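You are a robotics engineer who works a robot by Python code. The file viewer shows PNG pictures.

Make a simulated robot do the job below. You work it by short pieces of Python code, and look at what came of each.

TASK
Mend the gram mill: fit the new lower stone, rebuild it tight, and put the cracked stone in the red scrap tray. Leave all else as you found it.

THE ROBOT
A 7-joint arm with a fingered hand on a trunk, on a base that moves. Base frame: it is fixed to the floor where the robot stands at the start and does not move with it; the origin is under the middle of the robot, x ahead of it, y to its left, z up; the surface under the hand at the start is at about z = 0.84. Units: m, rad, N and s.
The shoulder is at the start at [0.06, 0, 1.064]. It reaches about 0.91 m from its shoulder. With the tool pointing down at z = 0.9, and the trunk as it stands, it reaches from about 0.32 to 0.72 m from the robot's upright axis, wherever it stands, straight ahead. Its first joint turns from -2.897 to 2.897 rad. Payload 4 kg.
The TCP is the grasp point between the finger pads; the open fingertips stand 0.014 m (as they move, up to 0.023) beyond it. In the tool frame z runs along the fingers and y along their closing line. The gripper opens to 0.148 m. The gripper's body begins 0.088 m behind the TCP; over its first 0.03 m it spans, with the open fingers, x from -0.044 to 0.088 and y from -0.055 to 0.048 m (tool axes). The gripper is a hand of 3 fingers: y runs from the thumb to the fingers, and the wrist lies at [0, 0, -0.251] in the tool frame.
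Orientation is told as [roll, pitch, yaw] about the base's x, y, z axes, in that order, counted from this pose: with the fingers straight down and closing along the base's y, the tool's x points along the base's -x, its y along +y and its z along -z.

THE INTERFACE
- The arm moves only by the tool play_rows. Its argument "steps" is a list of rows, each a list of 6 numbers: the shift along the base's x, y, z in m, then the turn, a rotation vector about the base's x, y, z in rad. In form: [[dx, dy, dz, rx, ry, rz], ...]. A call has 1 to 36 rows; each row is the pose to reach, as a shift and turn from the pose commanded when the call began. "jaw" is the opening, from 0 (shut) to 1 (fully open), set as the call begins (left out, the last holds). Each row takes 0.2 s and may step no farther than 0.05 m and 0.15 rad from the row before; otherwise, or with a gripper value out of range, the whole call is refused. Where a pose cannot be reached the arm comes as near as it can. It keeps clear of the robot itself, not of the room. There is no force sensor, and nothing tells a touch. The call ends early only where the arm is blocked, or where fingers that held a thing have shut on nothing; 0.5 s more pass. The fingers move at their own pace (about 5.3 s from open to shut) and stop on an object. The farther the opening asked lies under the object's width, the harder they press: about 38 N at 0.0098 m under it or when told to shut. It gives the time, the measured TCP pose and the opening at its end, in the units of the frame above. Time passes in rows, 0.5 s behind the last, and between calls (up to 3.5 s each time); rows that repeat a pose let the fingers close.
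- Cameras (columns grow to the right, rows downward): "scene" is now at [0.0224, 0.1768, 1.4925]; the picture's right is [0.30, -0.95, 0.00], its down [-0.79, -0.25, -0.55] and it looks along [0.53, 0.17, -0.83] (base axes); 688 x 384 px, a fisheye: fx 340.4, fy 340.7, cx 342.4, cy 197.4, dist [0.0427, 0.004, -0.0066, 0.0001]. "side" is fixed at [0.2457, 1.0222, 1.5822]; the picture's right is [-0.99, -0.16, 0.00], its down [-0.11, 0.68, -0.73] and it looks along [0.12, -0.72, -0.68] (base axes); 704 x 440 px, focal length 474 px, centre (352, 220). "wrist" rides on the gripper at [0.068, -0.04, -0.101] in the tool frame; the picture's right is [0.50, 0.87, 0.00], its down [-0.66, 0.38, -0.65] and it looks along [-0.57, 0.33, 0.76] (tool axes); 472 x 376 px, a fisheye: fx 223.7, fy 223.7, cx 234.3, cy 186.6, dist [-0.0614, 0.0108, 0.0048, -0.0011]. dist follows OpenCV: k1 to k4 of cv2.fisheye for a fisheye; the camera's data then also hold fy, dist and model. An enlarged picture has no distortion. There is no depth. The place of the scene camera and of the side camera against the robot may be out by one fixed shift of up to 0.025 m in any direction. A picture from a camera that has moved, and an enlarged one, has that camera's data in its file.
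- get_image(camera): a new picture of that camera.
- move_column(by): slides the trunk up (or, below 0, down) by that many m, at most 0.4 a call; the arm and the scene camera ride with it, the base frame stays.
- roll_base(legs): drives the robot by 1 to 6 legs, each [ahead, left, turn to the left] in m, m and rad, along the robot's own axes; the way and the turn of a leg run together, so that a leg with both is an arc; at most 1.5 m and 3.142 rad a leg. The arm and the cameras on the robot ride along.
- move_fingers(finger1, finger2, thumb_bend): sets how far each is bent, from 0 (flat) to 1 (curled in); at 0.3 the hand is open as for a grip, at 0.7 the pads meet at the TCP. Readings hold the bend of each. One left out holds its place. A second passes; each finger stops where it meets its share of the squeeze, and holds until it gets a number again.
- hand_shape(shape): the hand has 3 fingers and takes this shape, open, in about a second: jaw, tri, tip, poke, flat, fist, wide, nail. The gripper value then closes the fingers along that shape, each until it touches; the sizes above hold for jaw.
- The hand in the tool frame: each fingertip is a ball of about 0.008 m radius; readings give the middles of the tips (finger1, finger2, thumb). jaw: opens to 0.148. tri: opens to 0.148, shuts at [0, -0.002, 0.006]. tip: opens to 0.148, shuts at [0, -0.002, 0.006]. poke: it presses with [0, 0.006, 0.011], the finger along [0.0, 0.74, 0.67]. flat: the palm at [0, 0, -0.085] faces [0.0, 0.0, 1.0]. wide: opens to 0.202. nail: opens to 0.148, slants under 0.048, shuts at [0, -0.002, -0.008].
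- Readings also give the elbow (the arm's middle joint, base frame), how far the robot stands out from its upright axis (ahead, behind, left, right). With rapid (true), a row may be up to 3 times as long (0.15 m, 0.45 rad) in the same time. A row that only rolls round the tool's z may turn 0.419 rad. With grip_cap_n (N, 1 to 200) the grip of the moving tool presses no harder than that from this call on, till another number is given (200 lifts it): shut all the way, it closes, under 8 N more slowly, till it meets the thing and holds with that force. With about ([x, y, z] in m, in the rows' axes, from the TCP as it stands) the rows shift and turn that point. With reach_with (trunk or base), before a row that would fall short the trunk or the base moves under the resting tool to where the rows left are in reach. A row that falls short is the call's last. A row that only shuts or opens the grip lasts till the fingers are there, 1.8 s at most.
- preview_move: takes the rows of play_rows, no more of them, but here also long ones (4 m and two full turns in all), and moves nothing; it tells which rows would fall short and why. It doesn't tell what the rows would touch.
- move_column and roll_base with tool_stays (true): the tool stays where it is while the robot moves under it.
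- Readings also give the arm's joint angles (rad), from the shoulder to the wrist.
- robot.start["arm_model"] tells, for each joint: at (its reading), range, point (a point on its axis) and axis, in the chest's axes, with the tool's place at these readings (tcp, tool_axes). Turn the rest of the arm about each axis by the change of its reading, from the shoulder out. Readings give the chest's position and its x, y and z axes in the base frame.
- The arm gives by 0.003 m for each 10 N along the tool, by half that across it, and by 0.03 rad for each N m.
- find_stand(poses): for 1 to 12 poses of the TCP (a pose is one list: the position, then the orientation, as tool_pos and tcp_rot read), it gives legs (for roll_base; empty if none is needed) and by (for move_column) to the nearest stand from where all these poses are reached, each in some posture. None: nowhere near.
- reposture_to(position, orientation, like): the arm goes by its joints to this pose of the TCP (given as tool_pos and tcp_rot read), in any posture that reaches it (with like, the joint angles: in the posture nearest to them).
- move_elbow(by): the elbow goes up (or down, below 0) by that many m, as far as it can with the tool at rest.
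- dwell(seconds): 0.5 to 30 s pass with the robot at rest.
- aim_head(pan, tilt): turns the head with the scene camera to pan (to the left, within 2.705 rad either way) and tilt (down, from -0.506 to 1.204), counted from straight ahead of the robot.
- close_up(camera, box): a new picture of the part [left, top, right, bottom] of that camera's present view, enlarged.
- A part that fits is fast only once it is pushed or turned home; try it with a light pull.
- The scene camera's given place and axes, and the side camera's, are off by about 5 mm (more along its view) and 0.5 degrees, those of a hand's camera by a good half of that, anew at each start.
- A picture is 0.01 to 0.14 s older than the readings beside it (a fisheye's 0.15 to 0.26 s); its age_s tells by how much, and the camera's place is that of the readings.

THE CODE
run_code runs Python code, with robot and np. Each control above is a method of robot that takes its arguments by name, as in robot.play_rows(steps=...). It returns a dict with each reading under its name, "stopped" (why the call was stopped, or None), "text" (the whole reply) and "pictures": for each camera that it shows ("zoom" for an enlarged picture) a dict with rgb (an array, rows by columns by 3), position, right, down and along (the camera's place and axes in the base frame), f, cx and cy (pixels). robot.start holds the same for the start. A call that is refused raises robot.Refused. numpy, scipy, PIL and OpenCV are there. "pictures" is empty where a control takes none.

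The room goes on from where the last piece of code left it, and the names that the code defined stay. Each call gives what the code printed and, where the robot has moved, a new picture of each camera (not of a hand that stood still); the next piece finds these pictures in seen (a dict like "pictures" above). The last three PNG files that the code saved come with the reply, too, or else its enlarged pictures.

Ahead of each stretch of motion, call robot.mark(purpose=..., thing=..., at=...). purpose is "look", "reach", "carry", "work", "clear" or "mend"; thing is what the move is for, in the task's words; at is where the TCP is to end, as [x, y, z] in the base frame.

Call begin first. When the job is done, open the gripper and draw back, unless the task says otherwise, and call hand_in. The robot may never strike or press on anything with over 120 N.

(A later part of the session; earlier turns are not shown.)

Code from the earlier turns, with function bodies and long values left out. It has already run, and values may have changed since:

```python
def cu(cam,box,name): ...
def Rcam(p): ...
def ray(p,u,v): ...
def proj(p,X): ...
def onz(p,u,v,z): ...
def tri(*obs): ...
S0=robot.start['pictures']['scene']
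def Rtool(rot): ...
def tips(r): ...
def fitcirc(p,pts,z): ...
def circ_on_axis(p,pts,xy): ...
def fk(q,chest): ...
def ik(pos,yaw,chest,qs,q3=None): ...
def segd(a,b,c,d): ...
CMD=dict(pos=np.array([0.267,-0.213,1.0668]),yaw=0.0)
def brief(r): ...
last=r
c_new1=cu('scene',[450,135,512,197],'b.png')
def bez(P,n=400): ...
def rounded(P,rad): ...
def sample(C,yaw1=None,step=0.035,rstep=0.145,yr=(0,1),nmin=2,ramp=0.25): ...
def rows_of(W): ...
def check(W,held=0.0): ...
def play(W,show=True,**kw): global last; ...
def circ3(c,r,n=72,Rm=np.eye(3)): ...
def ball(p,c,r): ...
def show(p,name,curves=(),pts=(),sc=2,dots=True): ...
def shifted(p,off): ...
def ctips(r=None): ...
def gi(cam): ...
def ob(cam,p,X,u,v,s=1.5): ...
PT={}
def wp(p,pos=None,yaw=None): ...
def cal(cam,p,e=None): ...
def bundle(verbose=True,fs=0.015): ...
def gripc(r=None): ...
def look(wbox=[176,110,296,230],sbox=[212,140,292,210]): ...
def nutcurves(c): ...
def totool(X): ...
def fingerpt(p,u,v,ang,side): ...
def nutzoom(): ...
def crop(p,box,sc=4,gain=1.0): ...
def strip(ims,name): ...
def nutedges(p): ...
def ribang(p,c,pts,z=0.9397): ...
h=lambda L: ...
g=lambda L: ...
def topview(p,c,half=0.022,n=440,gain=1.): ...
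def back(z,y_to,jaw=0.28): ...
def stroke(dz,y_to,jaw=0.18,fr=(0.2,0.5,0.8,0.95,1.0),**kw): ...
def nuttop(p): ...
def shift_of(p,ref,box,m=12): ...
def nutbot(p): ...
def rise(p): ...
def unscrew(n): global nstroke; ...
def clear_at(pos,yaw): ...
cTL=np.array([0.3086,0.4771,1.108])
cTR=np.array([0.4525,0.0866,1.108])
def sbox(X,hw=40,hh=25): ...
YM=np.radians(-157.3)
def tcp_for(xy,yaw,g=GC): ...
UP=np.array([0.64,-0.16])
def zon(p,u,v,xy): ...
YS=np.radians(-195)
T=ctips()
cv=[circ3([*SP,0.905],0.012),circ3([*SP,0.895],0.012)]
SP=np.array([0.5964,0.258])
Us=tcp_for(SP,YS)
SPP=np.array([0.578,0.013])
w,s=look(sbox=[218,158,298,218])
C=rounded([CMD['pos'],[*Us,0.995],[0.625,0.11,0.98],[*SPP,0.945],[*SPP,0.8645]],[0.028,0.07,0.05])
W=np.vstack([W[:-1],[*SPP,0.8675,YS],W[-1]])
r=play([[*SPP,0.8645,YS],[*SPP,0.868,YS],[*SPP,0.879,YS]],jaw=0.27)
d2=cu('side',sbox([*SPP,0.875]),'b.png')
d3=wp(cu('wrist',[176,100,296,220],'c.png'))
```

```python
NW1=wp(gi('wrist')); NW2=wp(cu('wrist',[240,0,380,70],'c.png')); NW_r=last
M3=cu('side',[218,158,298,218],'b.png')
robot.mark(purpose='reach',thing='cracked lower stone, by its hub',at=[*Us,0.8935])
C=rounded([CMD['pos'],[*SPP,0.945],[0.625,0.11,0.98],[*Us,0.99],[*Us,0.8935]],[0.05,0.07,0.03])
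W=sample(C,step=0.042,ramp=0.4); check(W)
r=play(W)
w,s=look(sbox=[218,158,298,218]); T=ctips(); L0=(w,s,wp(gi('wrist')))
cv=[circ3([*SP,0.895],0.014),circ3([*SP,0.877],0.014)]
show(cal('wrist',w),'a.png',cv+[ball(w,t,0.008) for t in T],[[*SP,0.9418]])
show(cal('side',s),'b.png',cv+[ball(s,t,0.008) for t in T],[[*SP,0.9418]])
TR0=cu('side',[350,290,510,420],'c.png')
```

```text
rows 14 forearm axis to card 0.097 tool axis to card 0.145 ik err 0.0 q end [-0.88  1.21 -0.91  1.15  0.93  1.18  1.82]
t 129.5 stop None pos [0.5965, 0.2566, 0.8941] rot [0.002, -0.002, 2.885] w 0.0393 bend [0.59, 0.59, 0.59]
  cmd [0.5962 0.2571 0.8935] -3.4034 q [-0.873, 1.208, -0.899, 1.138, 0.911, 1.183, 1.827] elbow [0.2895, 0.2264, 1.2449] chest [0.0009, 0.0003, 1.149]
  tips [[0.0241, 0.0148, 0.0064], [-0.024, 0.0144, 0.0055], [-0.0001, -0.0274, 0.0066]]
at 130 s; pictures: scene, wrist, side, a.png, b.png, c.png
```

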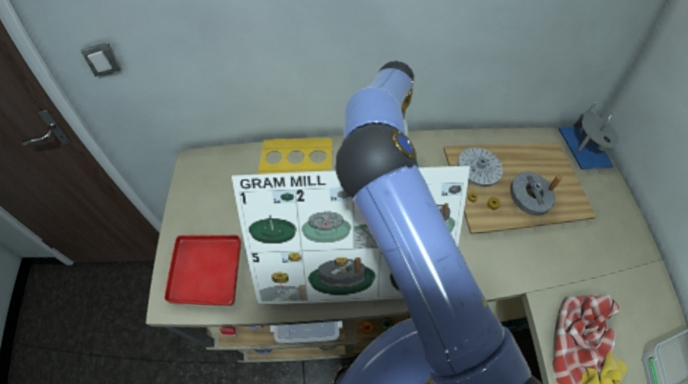

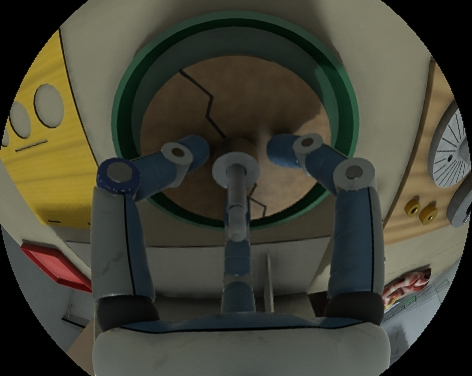

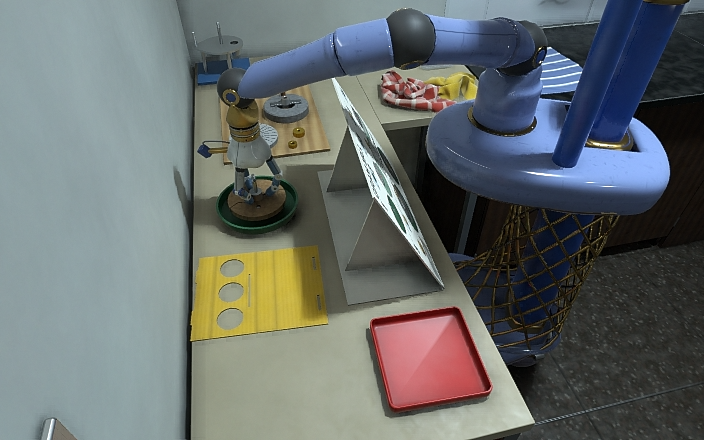

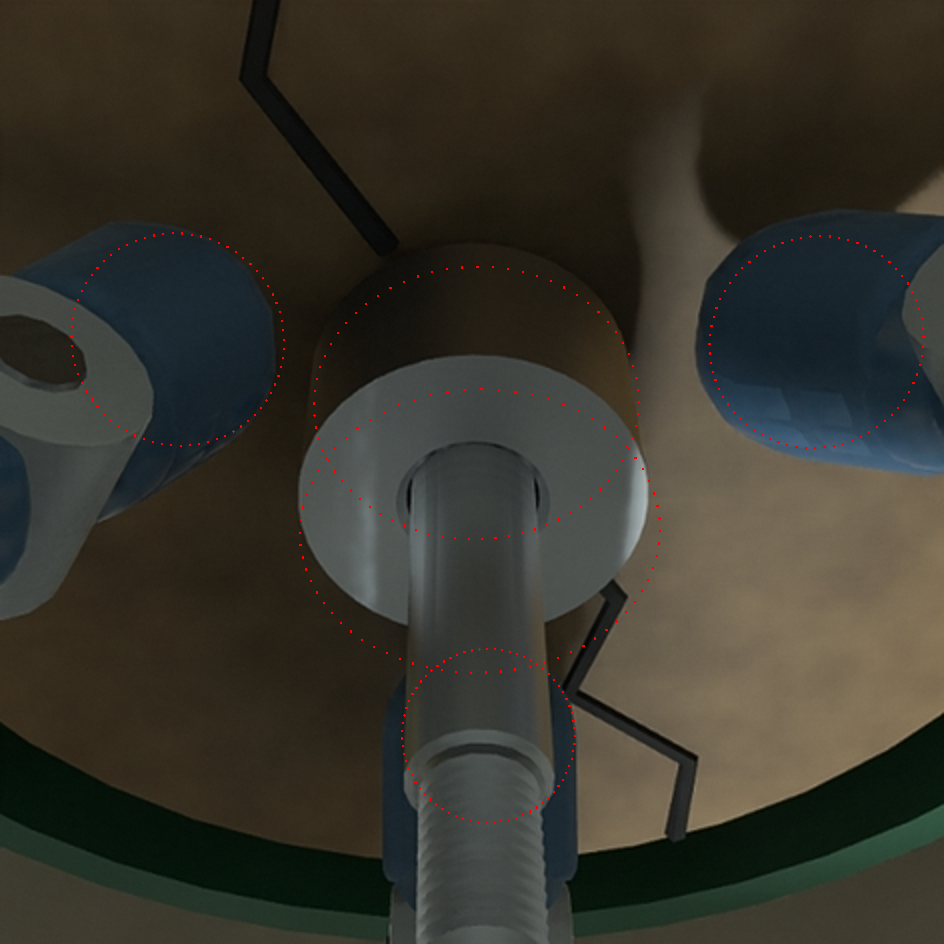

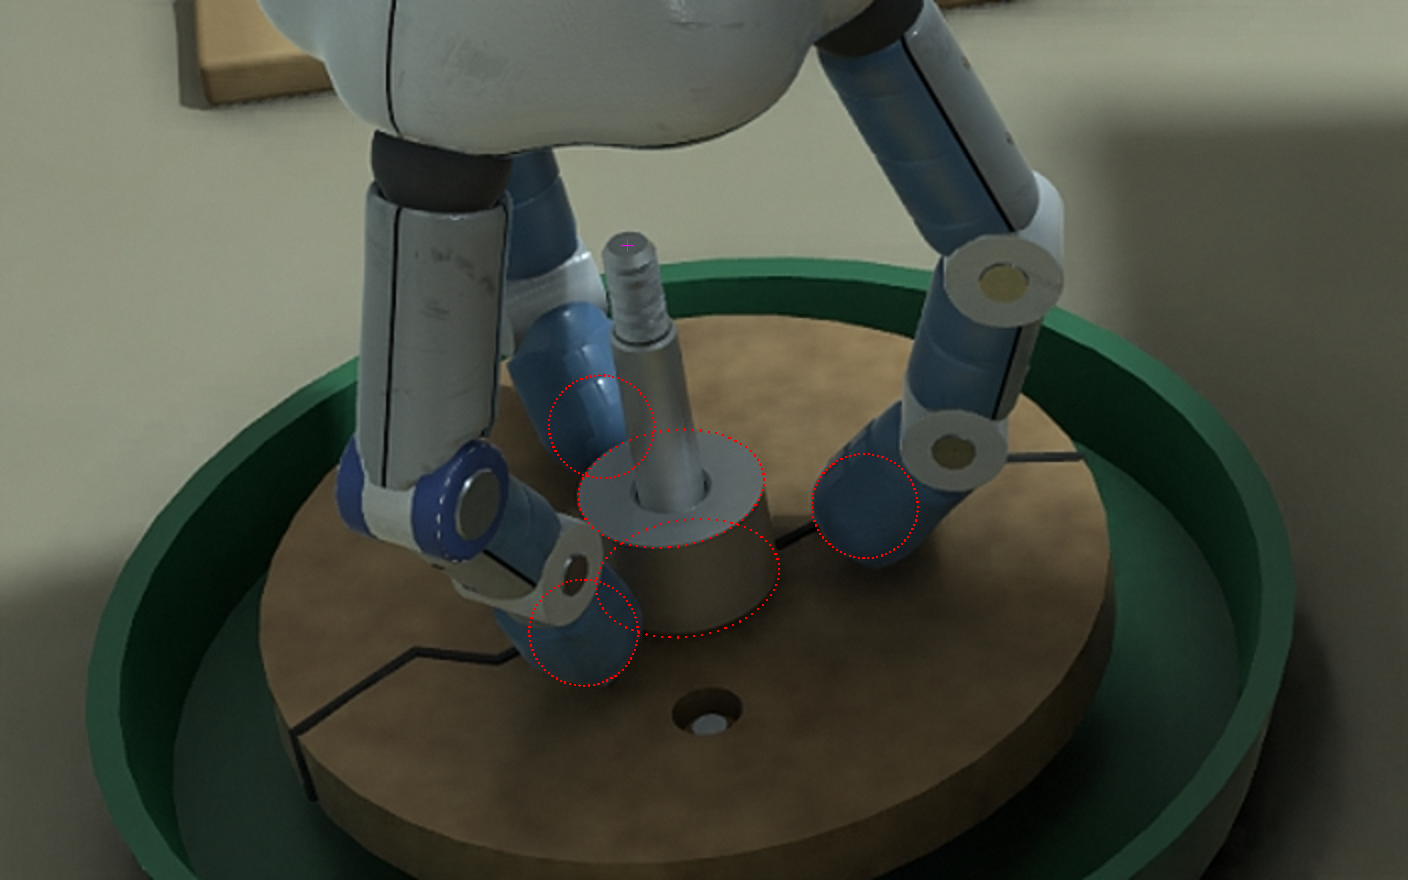

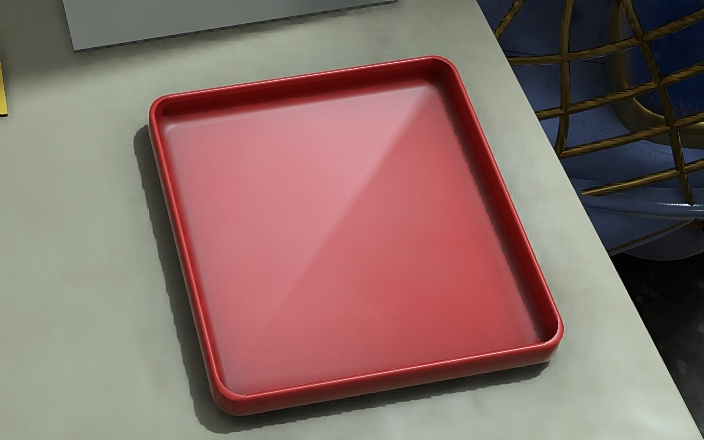

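```python
TRc=cu('scene',[155,222,250,315],'c.png')
pt=cal('side',TR0)
cs=np.array([onz(pt,u,v,0.858) for u,v in [(147,97),(449,53),(570,341),(221,403)]]); print(cs,cs.mean(0))
print([onz(cal('scene',S0),u,v,0.858) for u,v in [(161,218),(231,217),(221,293),(146,291)]])
TRAY=cs.mean(0)[:2]
C=rounded([CMD['pos'],[*Us,1.08],[0.50,0.315,1.205],[0.25,0.51,1.205],[*TRAY,1.10],[*TRAY,0.89]],[0.08,0.07,0.07,0.06])
W=sample(C,yaw1=np.radians(-140),step=0.044,yr=(0.3,0.75),ramp=0.3); check(W,held=0.01)
def stone_clear(W,drop=0.03):
    B=cTL+(cTR-cTL)*np.linspace(0,1,80)[:,None]; B2=cTL+(np.array([0.165,0.425,0.845])-cTL)*np.linspace(0,1,60)[:,None]; B=np.vstack([B,B2]); m=9
    for w in W:
        dr=np.maximum(np.linalg.norm(B[:,:2]-w[:2],axis=1)-0.065,0); dz=np.maximum(w[2]-drop-B[:,2],0); m=min(m,np.hypot(dr,dz).min())
    return m
print('stone to card',stone_clear(C))
print(robot.preview_move(steps=rows_of(W))['text']); print(W)
```

```text
[[0.3025 0.5282 0.858 ]
 [0.1429 0.473  0.858 ]
 [0.0866 0.6323 0.858 ]
 [0.2465 0.6888 0.858 ]] [0.1946 0.5806 0.858 ]
[array([0.2464, 0.6993, 0.858 ]), array([0.3039, 0.5334, 0.858 ]), array([0.1417, 0.4745, 0.858 ]), array([0.0819, 0.6351, 0.858 ])]
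rows 29 forearm axis to card 0.104 tool axis to card 0.067 ik err 0.0 q end [-1.72  1.16 -0.77  1.14  0.79  1.12  1.82]
stone to card 0.042617220344225125
every row is in reach
fingertips at the last pose, as now bent (base frame): [[0.222, 0.585, 0.884], [0.185, 0.554, 0.884], [0.177, 0.601, 0.884]]
[[ 0.5962  0.2571  0.9025 -3.4034]
 [ 0.5962  0.2571  0.9166 -3.4034]
 [ 0.5962  0.2571  0.9357 -3.4034]
 [ 0.5962  0.2571  0.9597 -3.4034]
 [ 0.5962  0.2571  0.9888 -3.4034]
 [ 0.5952  0.2577  1.0228 -3.4034]
 [ 0.5887  0.2616  1.0611 -3.4034]
 [ 0.5741  0.2704  1.1012 -3.4034]
 [ 0.5526  0.2834  1.1366 -3.3813]
 [ 0.5269  0.299   1.1682 -3.3078]
 [ 0.4967  0.3194  1.1917 -3.2342]
 [ 0.463   0.3441  1.2035 -3.1607]
 [ 0.4285  0.3707  1.205  -3.0871]
 [ 0.3942  0.3975  1.205  -3.0135]
 [ 0.3598  0.4243  1.205  -2.94  ]
 [ 0.3255  0.4511  1.205  -2.8664]
 [ 0.2912  0.4781  1.2041 -2.7929]
 [ 0.2594  0.5056  1.1934 -2.7193]
 [ 0.2337  0.5318  1.1703 -2.6457]
 [ 0.215   0.5546  1.1383 -2.5722]
 [ 0.2017  0.5716  1.1006 -2.4986]
 [ 0.1952  0.5798  1.0584 -2.4435]
 [ 0.1946  0.5806  1.0194 -2.4435]
 [ 0.1946  0.5806  0.9853 -2.4435]
 [ 0.1946  0.5806  0.9562 -2.4435]
 [ 0.1946  0.5806  0.9322 -2.4435]
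 [ 0.1946  0.5806  0.9131 -2.4435]
 [ 0.1946  0.5806  0.899  -2.4435]
 [ 0.1946  0.5806  0.89   -2.4435]]
at 130 s; pictures: scene, wrist, side, c.png
```

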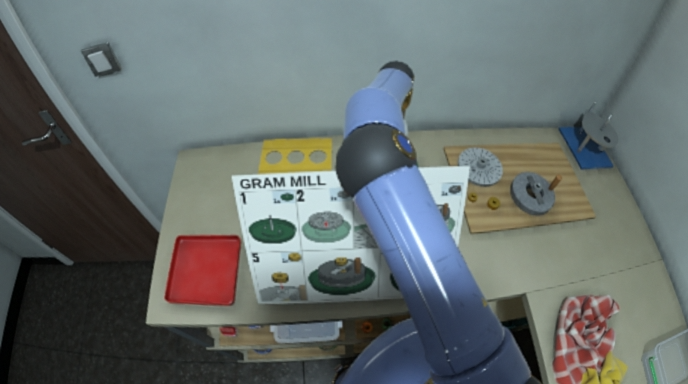

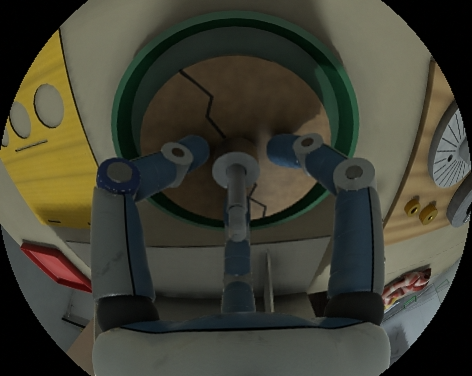

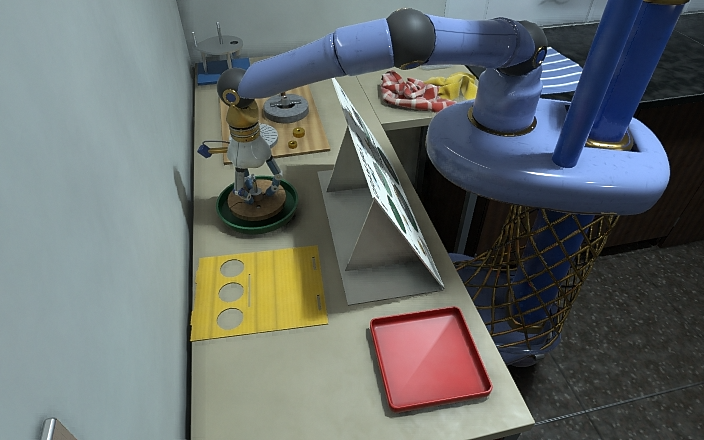

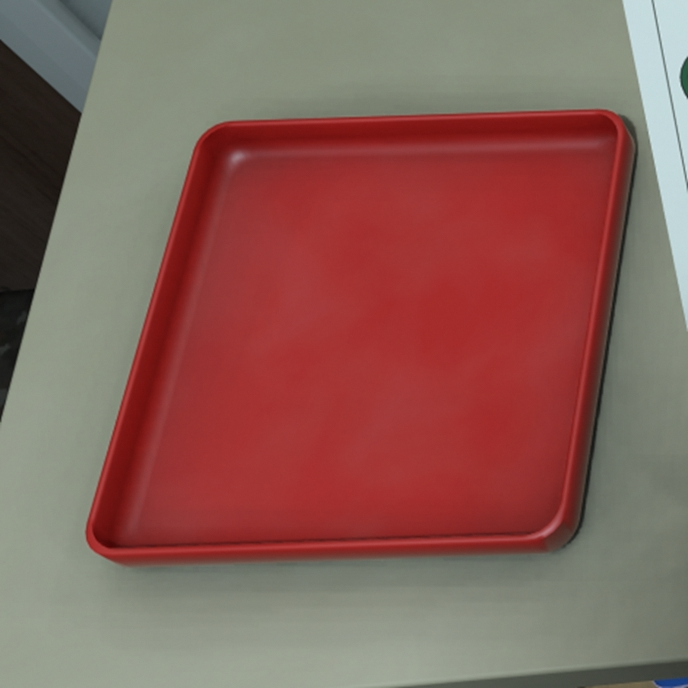

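```python
TRAY=np.array([0.194,0.583])
robot.mark(purpose='carry',thing='cracked lower stone, to the red scrap tray',at=[*TRAY,0.871])
r=play([[*Us,z,YS] for z in (0.8935,0.8935,0.896,0.902,0.911,0.92)],jaw=0.135,grip_cap_n=30); print(gripc())
w,s=look(sbox=[218,158,298,218]); L1=(w,s,wp(gi('wrist'))); P1=cu('side',[205,140,310,245],'c.png')
```

```text
t 131.8 stop None pos [0.5958, 0.258, 0.9204] rot [0.002, -0.002, 2.885] w 0.0258 bend [0.65, 0.66, 0.63]
  cmd [0.5962 0.2571 0.92  ] -3.4034 q [-0.876, 1.166, -0.911, 1.134, 0.883, 1.223, 1.838] elbow [0.2869, 0.2231, 1.2597] chest [0.001, 0.0004, 1.1489]
  tips [[0.015, 0.0096, 0.0058], [-0.0149, 0.0078, 0.0052], [-0.0003, -0.0203, 0.0053]]
(array([ 0.0007, -0.0019]), np.float64(0.018384324332293134), array([0.0058, 0.0052, 0.0053]))
at 132 s; pictures: scene, wrist, side, a.png, b.png, c.png
```

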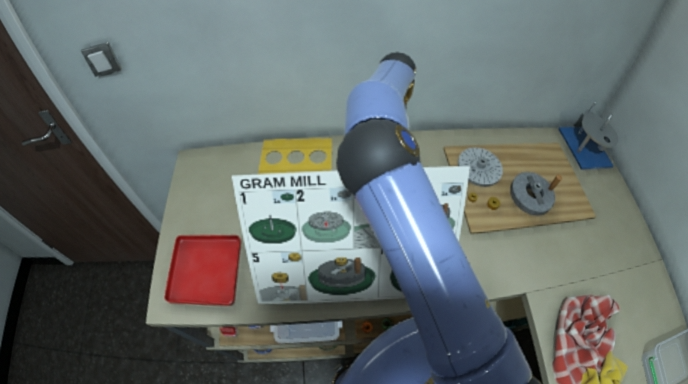

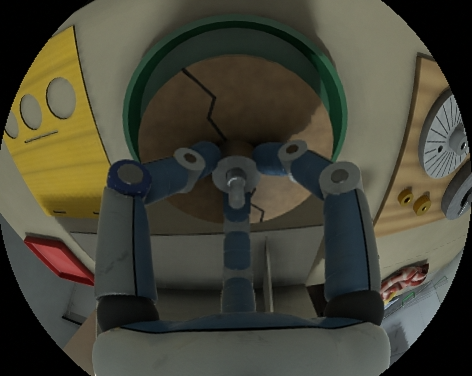

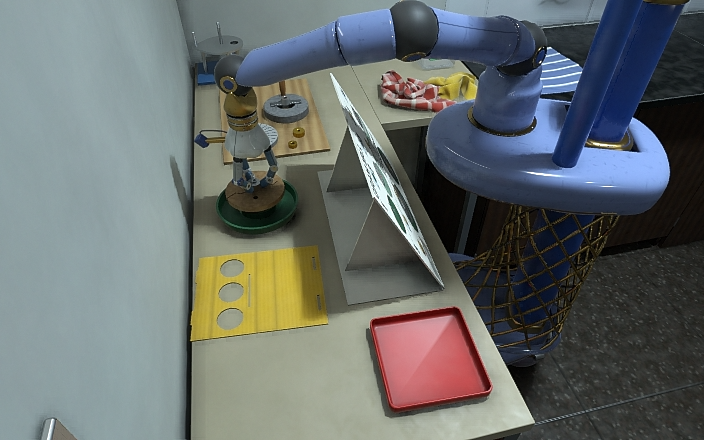

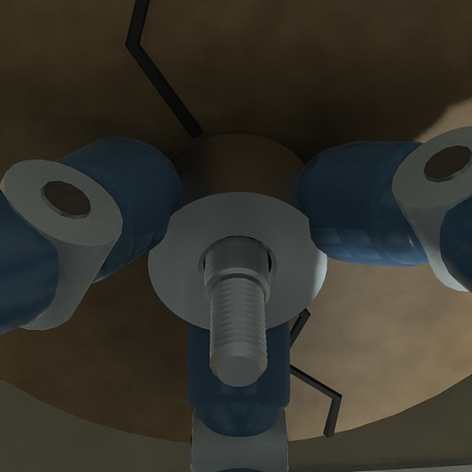

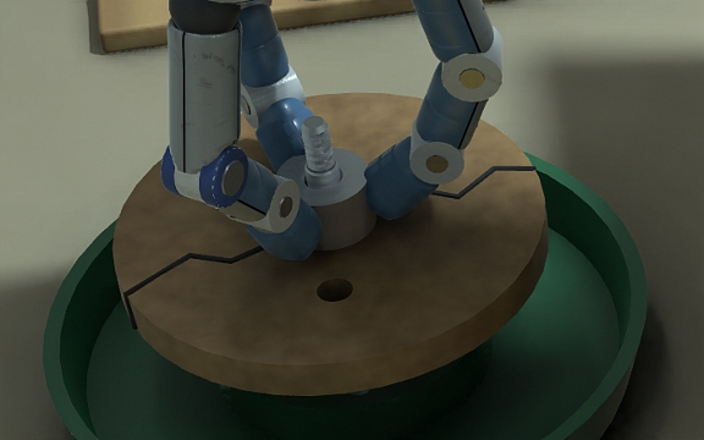

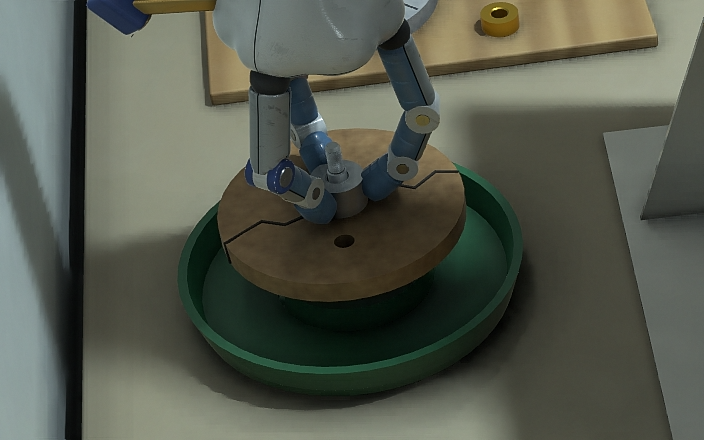

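```python
YT=np.radians(-140)
C=rounded([CMD['pos'],[*Us,1.08],[0.505,0.315,1.208],[0.245,0.52,1.208],[*TRAY,1.11],[*TRAY,0.895]],[0.08,0.07,0.06,0.06])
W=sample(C,yaw1=YT,step=0.04,yr=(0.3,0.75),ramp=0.33); check(W); print(stone_clear(C),W[:7,2])
pv=robot.preview_move(steps=rows_of(W))['text']; print(pv)
assert pv.startswith('every row')
r=play(W); print(gripc())
tw=wp(gi('wrist')); ts=cu('side',[350,280,510,420],'a.png')
M4=cu('side',[218,168,298,228],'b.png'); M4c=cu('scene',[350,130,420,180],'c.png')
```

```text
rows 32 forearm axis to card 0.121 tool axis to card 0.08 ik err 0.0 q end [-1.72  1.16 -0.77  1.12  0.78  1.13  1.83]
0.05208963470073432 [0.9279 0.9395 0.955  0.9742 0.9972 1.0239 1.054 ]
every row is in reach
fingertips at the last pose, as now bent (base frame): [[0.212, 0.585, 0.89], [0.188, 0.567, 0.89], [0.181, 0.598, 0.89]]
t 138.7 stop None pos [0.1936, 0.5824, 0.8959] rot [-0.001, -0.001, -2.447] w 0.0258 bend [0.65, 0.66, 0.62]
  cmd [0.194 0.583 0.895] -2.4435 q [-1.717, 1.164, -0.775, 1.122, 0.789, 1.138, 1.824] elbow [0.0381, 0.32, 1.2583] chest [0.0007, 0.0006, 1.1492]
  tips [[0.016, 0.0075, 0.005], [-0.0141, 0.0083, 0.0046], [-0.0003, -0.0203, 0.0053]]
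(array([ 0.0007, -0.0022]), np.float64(0.018129625426937142), array([0.005 , 0.0046, 0.0053]))
at 139 s; pictures: scene, wrist, side, a.png, b.png, c.png
```

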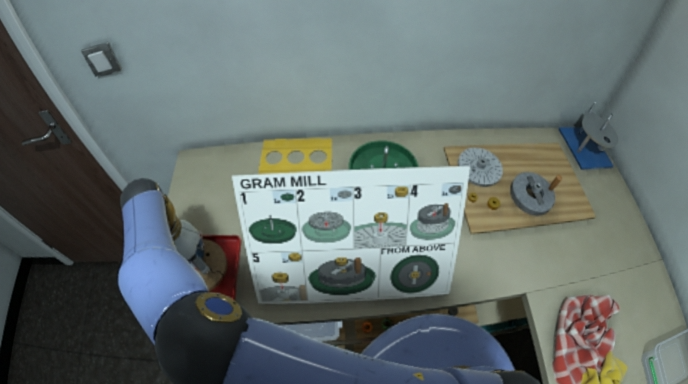

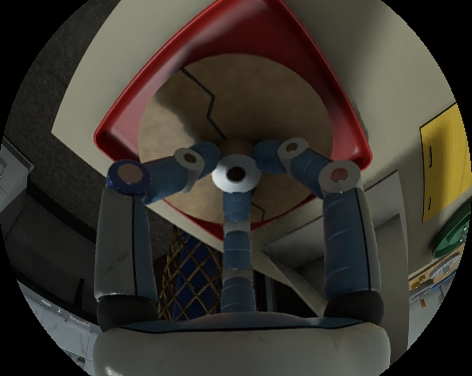

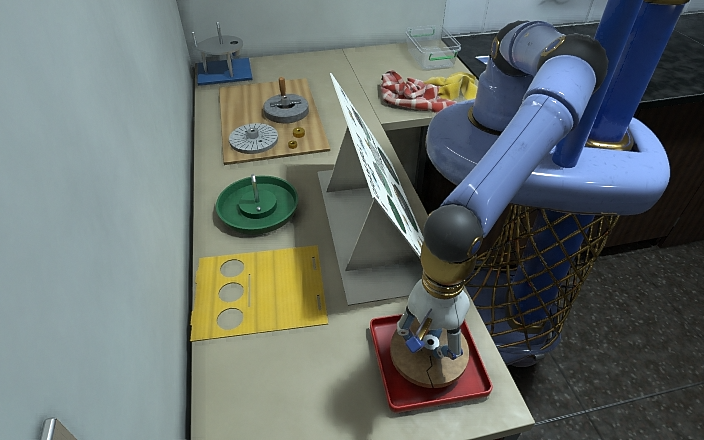

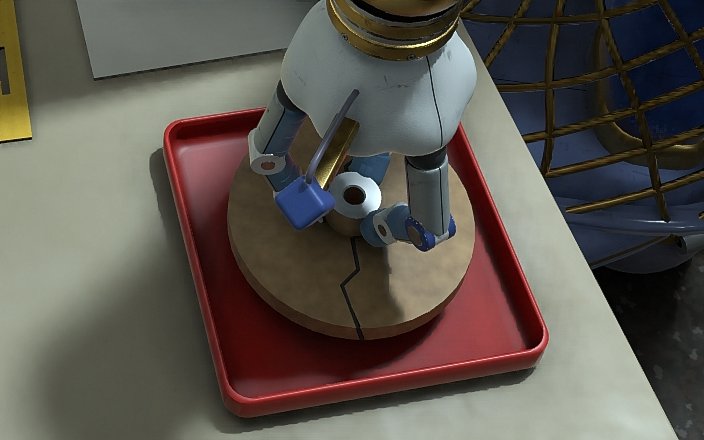

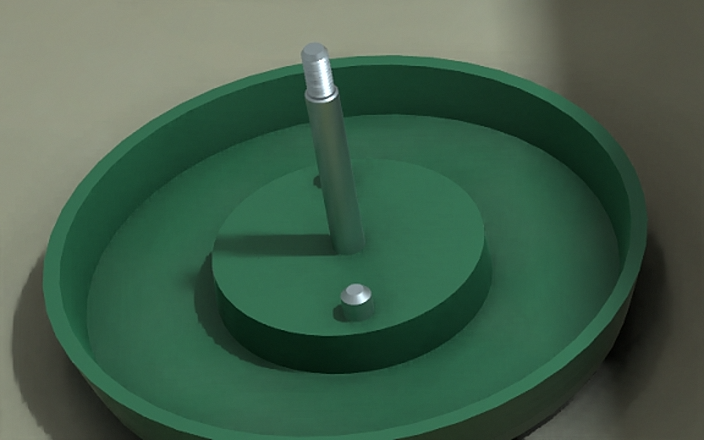

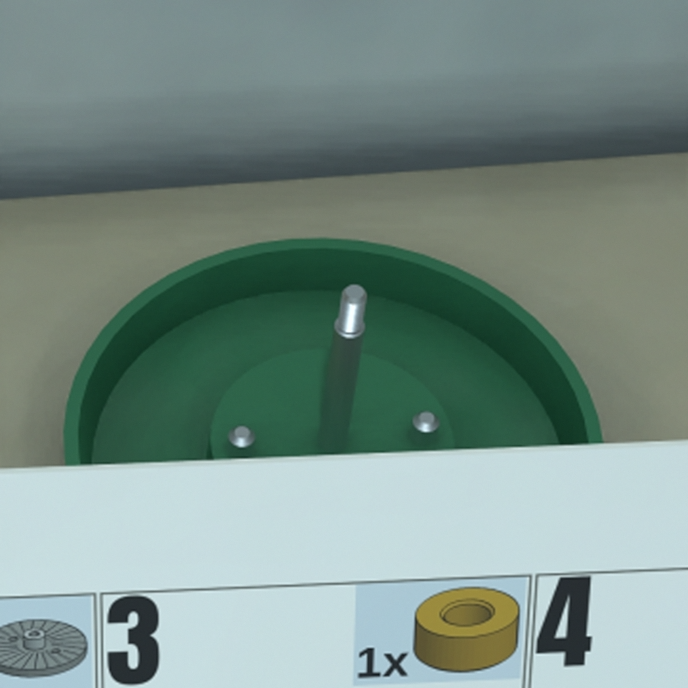

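```python
NS=cu('side',sbox([0.688,0.002,0.868]),'c.png'); SPS=cu('side',sbox([*SPP,0.875]),'c.png'); UP_S=cu('side',sbox([*UP,0.885],48,30),'c.png')
r=play([[*TRAY,z,YT] for z in (0.886,0.878,0.873,0.8712,0.8705)])
t1=cu('side',[350,280,510,420],'a.png')
bundle(fs=0.0005,verbose=False)
for n in ('sp','hub','h1','h2'): print(n,PT[n])
d=PT['h1']-PT['h2']; print('holes',np.degrees(np.arctan2(d[1],d[0])),np.linalg.norm(d))
pc=cal('scene',M4c); d=onz(pc,241.5,433,0.873)-onz(pc,426.5,418.5,0.873); print('pins scene',np.degrees(np.arctan2(d[1],d[0])),np.linalg.norm(d))
pc=cal('scene',c_new1); d=onz(pc,264.5,391,0.864)-onz(pc,391.5,308,0.864); print('holes scene',np.degrees(np.arctan2(d[1],d[0])),np.linalg.norm(d))
pm=cal('side',M4); d=onz(pm,355,289,0.873)-onz(pm,314,49,0.9417); print('pin side',np.degrees(np.arctan2(d[1],d[0])),np.linalg.norm(d[:2]))
H=PT['hub'][:2]
cv=[circ3([*H,0.882],0.014),circ3([*H,0.864],0.014),circ3([*H,0.864],0.065,200)]
show(cal('wrist',NW1),'b.png',cv,[PT['h1']],sc=3); show(cal('side',NS),'c.png',cv,[PT['h1'],PT['h2']])
```

```text
t 140.1 stop None pos [0.194, 0.5827, 0.8725] rot [-0.003, -0.001, -2.445] w 0.0265 bend [0.65, 0.66, 0.62]
  cmd [0.194  0.583  0.8705] -2.4435 q [-1.707, 1.199, -0.752, 1.119, 0.801, 1.101, 1.82] elbow [0.0413, 0.3258, 1.2448] chest [0.0005, 0.0004, 1.1493]
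  tips [[0.016, 0.0075, 0.005], [-0.015, 0.0068, 0.0049], [-0.0003, -0.0203, 0.0053]]
sp [0.5964 0.2577 0.9418]
hub [0.6887 0.0011 0.8803]
h1 [0.6628 0.0204 0.8628]
h2 [ 0.7138 -0.0181  0.8624]
holes 142.9205073355793 0.06392958358245766
pins scene 112.76856589055656 0.06407907436388827
holes scene 142.48058471524385 0.06363254514661175
pin side 112.79951261161325 0.030616898393143396
at 140 s; pictures: scene, wrist, side, a.png, b.png, c.png
```

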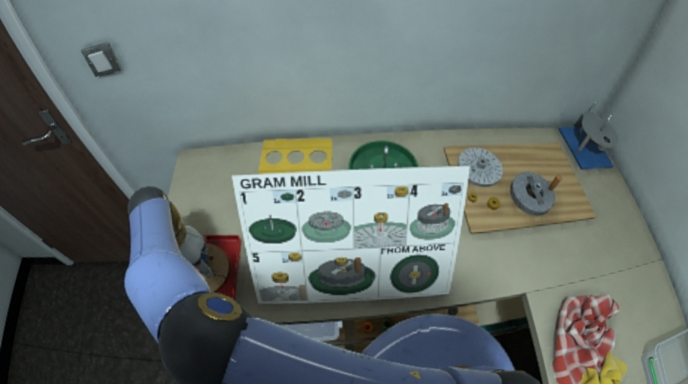

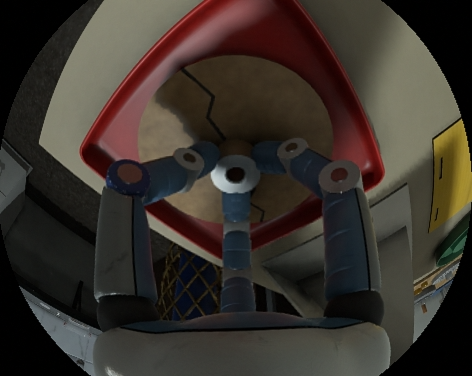

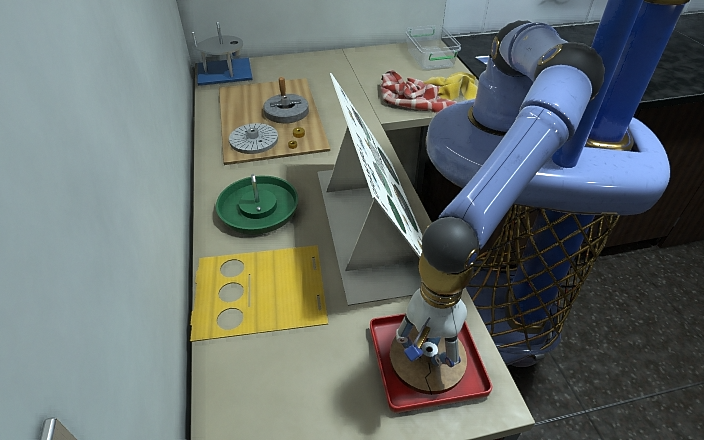

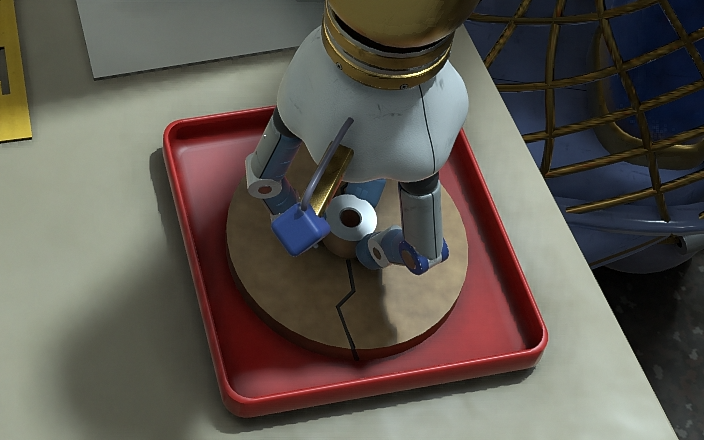

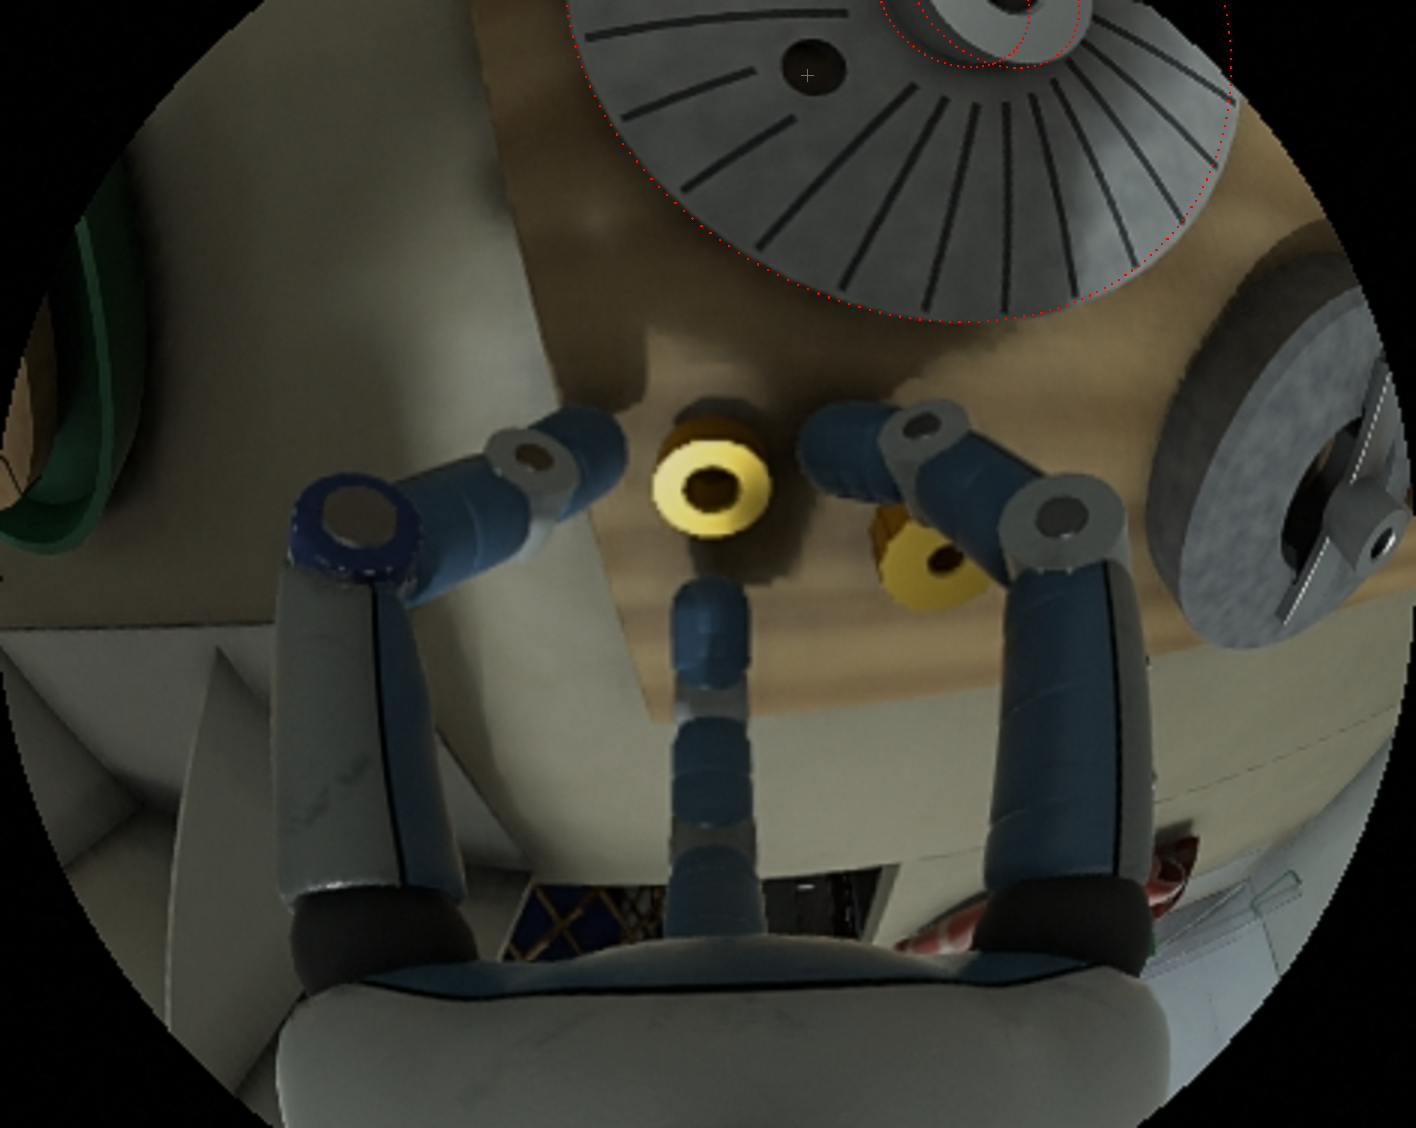

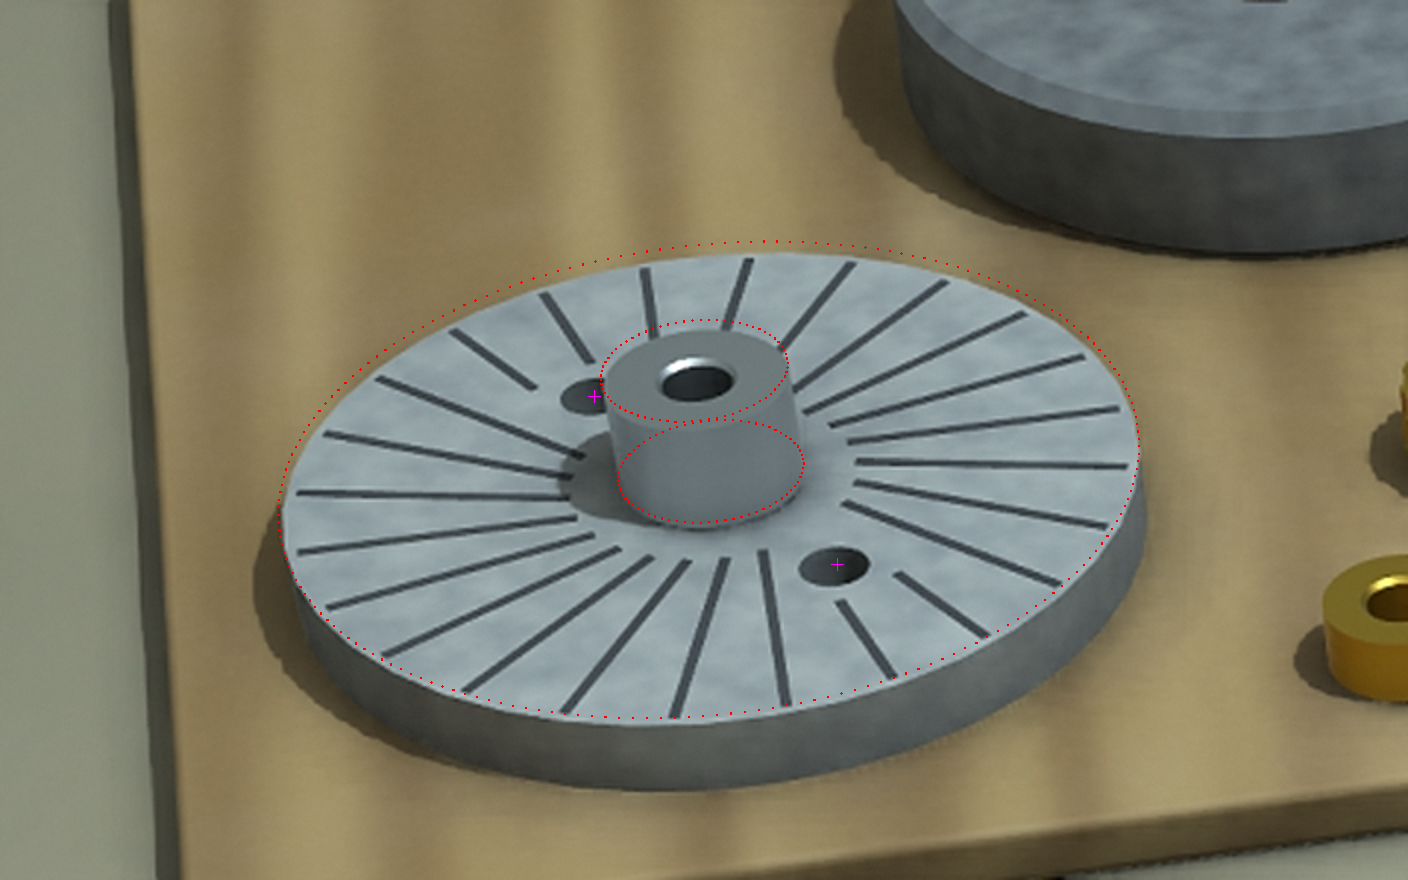

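```python
def soft(W,d=(0.003,0.0006)):
    v=W[-2,:3]-W[-1,:3]; L=np.linalg.norm(v); v=v/L
    return np.vstack([W[:-1]]+[[*(W[-1,:3]+v*k),W[-1,3]] for k in d if k<0.6*L]+[W[-1]])
robot.mark(purpose='clear',thing='cracked lower stone',at=[*TRAY,0.885])
r=play([[*TRAY,0.8705,YT],[*TRAY,0.874,YT],[*TRAY,0.885,YT]],jaw=0.28)
YG=np.radians(-165); NH=np.array([0.6888,0.0005]); GC2=np.array([0.0003,-0.0013,0]); Un=tcp_for(NH,YG,GC2)
robot.mark(purpose='reach',thing='new lower stone, by its hub',at=[*Un,0.8795])
C=rounded([CMD['pos'],[*TRAY,1.10],[0.25,0.50,1.185],[0.545,0.145,1.185],[*Un,1.02],[*Un,0.8795]],[0.07,0.06,0.08,0.07])
W=soft(sample(C,yaw1=YG,step=0.048,yr=(0.25,0.75),ramp=0.22)); check(W)
pv=robot.preview_move(steps=rows_of(W))['text']; print(pv)
assert pv.startswith('every row')
r=play(W)
w,s=look(sbox=sbox([0.688,0.002,0.878])); T=ctips(); N0=(w,s)
cv=[circ3([*NH,0.881],0.014),circ3([*NH,0.863],0.014)]
show(cal('wrist',w),'a.png',cv+[ball(w,t,0.008) for t in T])
show(cal('side',s),'b.png',cv+[ball(s,t,0.008) for t in T])
t2=cu('side',[350,280,510,420],'c.png')
```

```text
t 141.9 stop None pos [0.1947, 0.5821, 0.8866] rot [-0.003, -0.001, -2.447] w 0.0409 bend [0.59, 0.59, 0.59]
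  cmd [0.194 0.583 0.885] -2.4435 q [-1.712, 1.175, -0.759, 1.124, 0.787, 1.117, 1.824] elbow [0.0416, 0.3233, 1.2581] chest [0.0007, 0.0004, 1.1492]
  tips [[0.0247, 0.014, 0.0061], [-0.0255, 0.0142, 0.0061], [0.0005, -0.0287, 0.007]]
rows 32 forearm axis to card 0.092 tool axis to card 0.058 ik err 0.0 q end [-0.31  1.3  -0.82  0.88  0.84  1.23  0.98]
every row is in reach
fingertips at the last pose, as now bent (base frame): [[0.717, -0.008, 0.874], [0.668, -0.021, 0.874], [0.681, 0.027, 0.874]]
t 148.8 stop None pos [0.6888, -0.0015, 0.8798] rot [-0.001, 0.002, -2.878] w 0.0409 bend [0.59, 0.59, 0.59]
  cmd [ 0.6888 -0.0008  0.8795] -2.8798 q [-0.305, 1.293, -0.813, 0.88, 0.838, 1.229, 0.976] elbow [0.3848, 0.0746, 1.2178] chest [0.0003, 0.0005, 1.1485]
  tips [[0.0247, 0.014, 0.0061], [-0.0255, 0.0142, 0.0061], [0.0005, -0.0287, 0.007]]
at 149 s; pictures: scene, wrist, side, a.png, b.png, c.png
```

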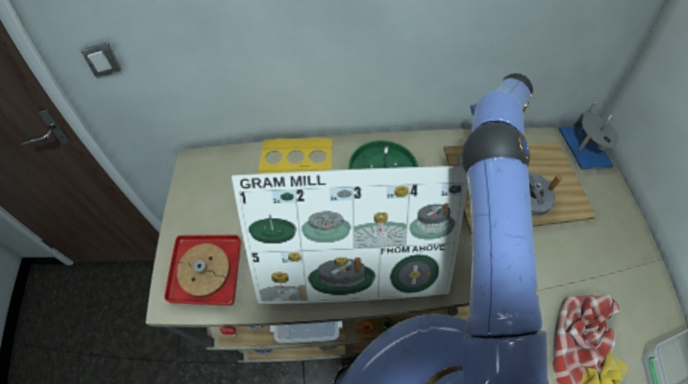

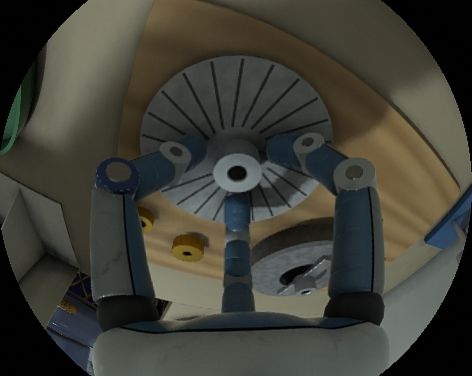

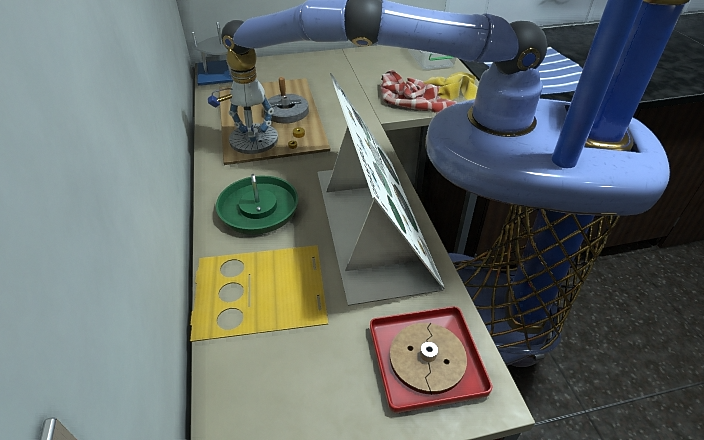

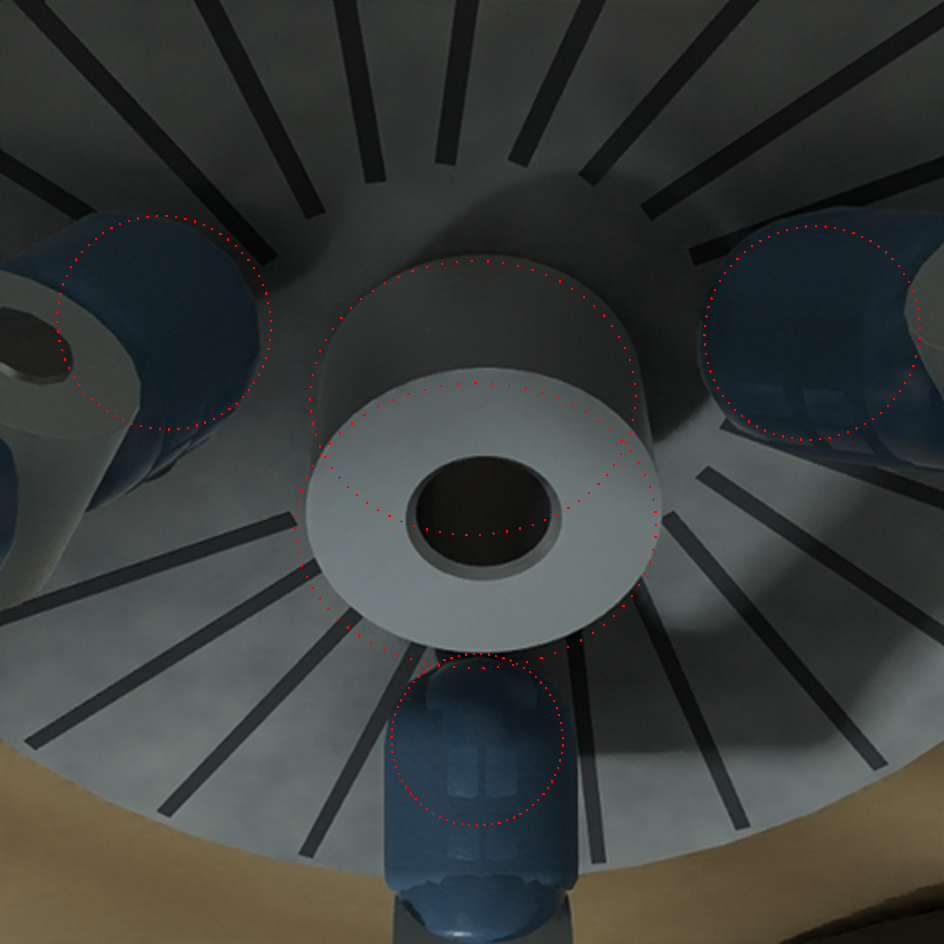

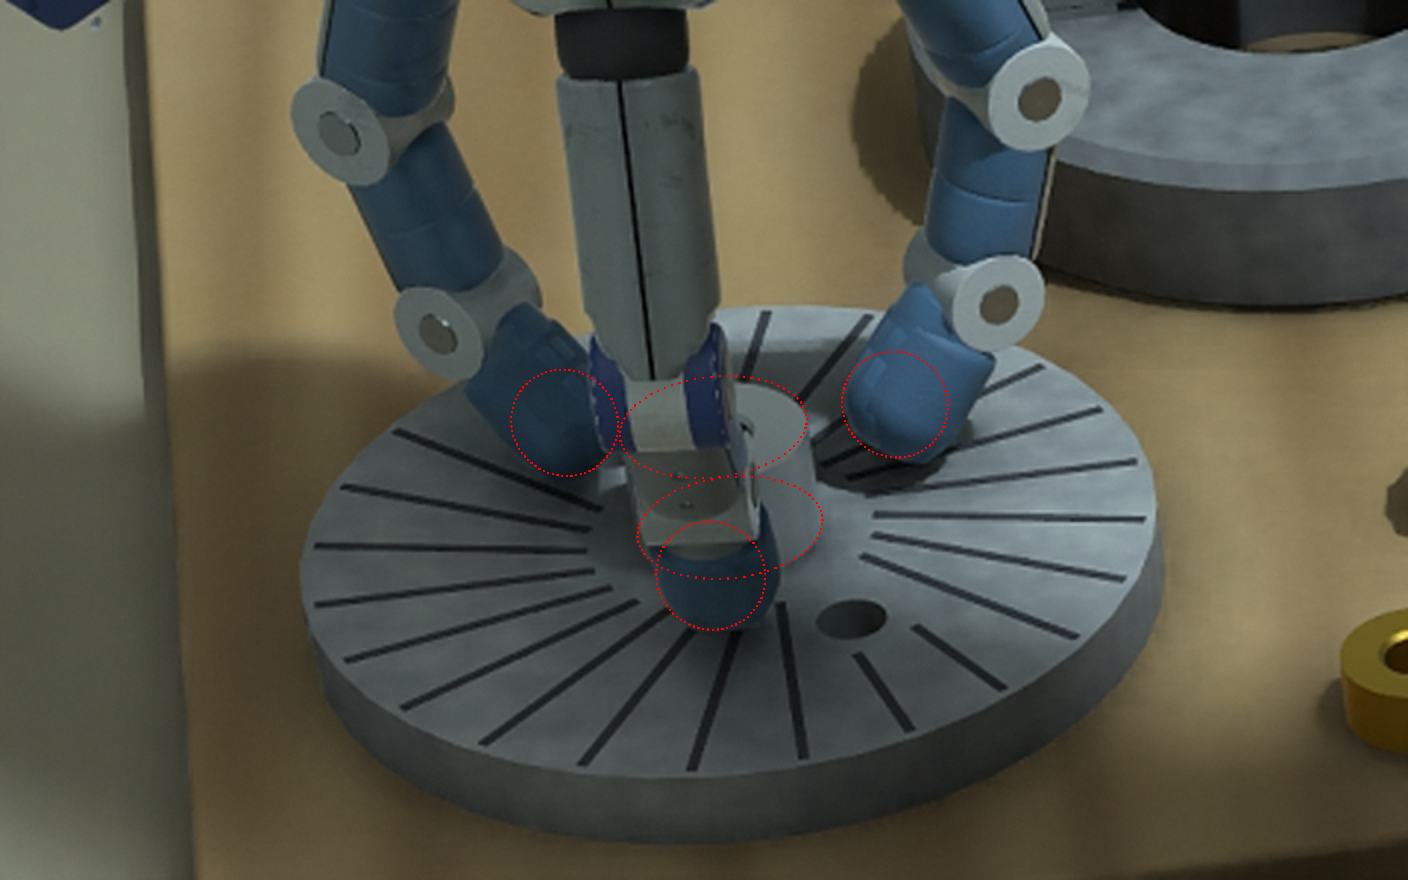

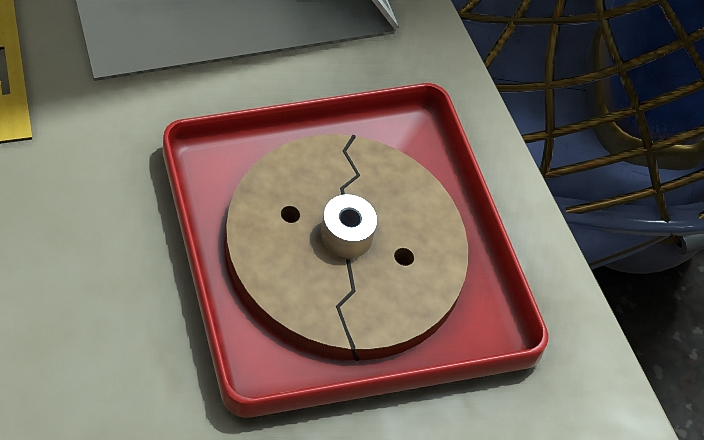

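```python
Un=Un+[0.0008,-0.0002]
YN=YG-np.radians(30.0)
robot.mark(purpose='carry',thing='new lower stone, onto the spindle and pins',at=[*Us,0.8935])
C=rounded([[*Un,0.8795],[*Un,0.99],[*Us,1.01],[*Us,0.977]],[0.075,0.028])
W=soft(sample(C,yaw1=YN,step=0.036,yr=(0.2,0.8),ramp=0.4))
W=np.vstack([[*Un,0.8795,YG]]*5+[[*Un,0.882,YG],W]); check(W)
r=play(W,jaw=0.135,grip_cap_n=30); print(gripc())
N1w=wp(cu('wrist',[116,10,356,250],'a.png')); N1s=cu('side',[200,135,320,240],'b.png'); N1h=wp(cu('wrist',[176,110,296,230],'c.png'))
```

```text
rows 23 forearm axis to card 0.091 tool axis to card 0.193 ik err 0.0 q end [-0.89  1.09 -0.96  1.11  0.85  1.32  1.86]
t 154.3 stop None pos [0.5963, 0.2575, 0.977] rot [0.0, -0.003, 2.881] w 0.0299 bend [0.66, 0.67, 0.62]
  cmd [0.5962 0.2571 0.977 ] -3.4034 q [-0.888, 1.094, -0.967, 1.107, 0.855, 1.323, 1.857] elbow [0.2768, 0.2215, 1.2896] chest [0.0019, 0.0012, 1.1486]
  tips [[0.0159, 0.0085, 0.0032], [-0.0144, 0.0079, 0.0031], [0.0004, -0.0197, 0.0037]]
(array([ 0.0009, -0.0016]), np.float64(0.018068496349207847), array([0.0032, 0.0031, 0.0037]))
at 154 s; pictures: scene, wrist, side, a.png, b.png, c.png
```

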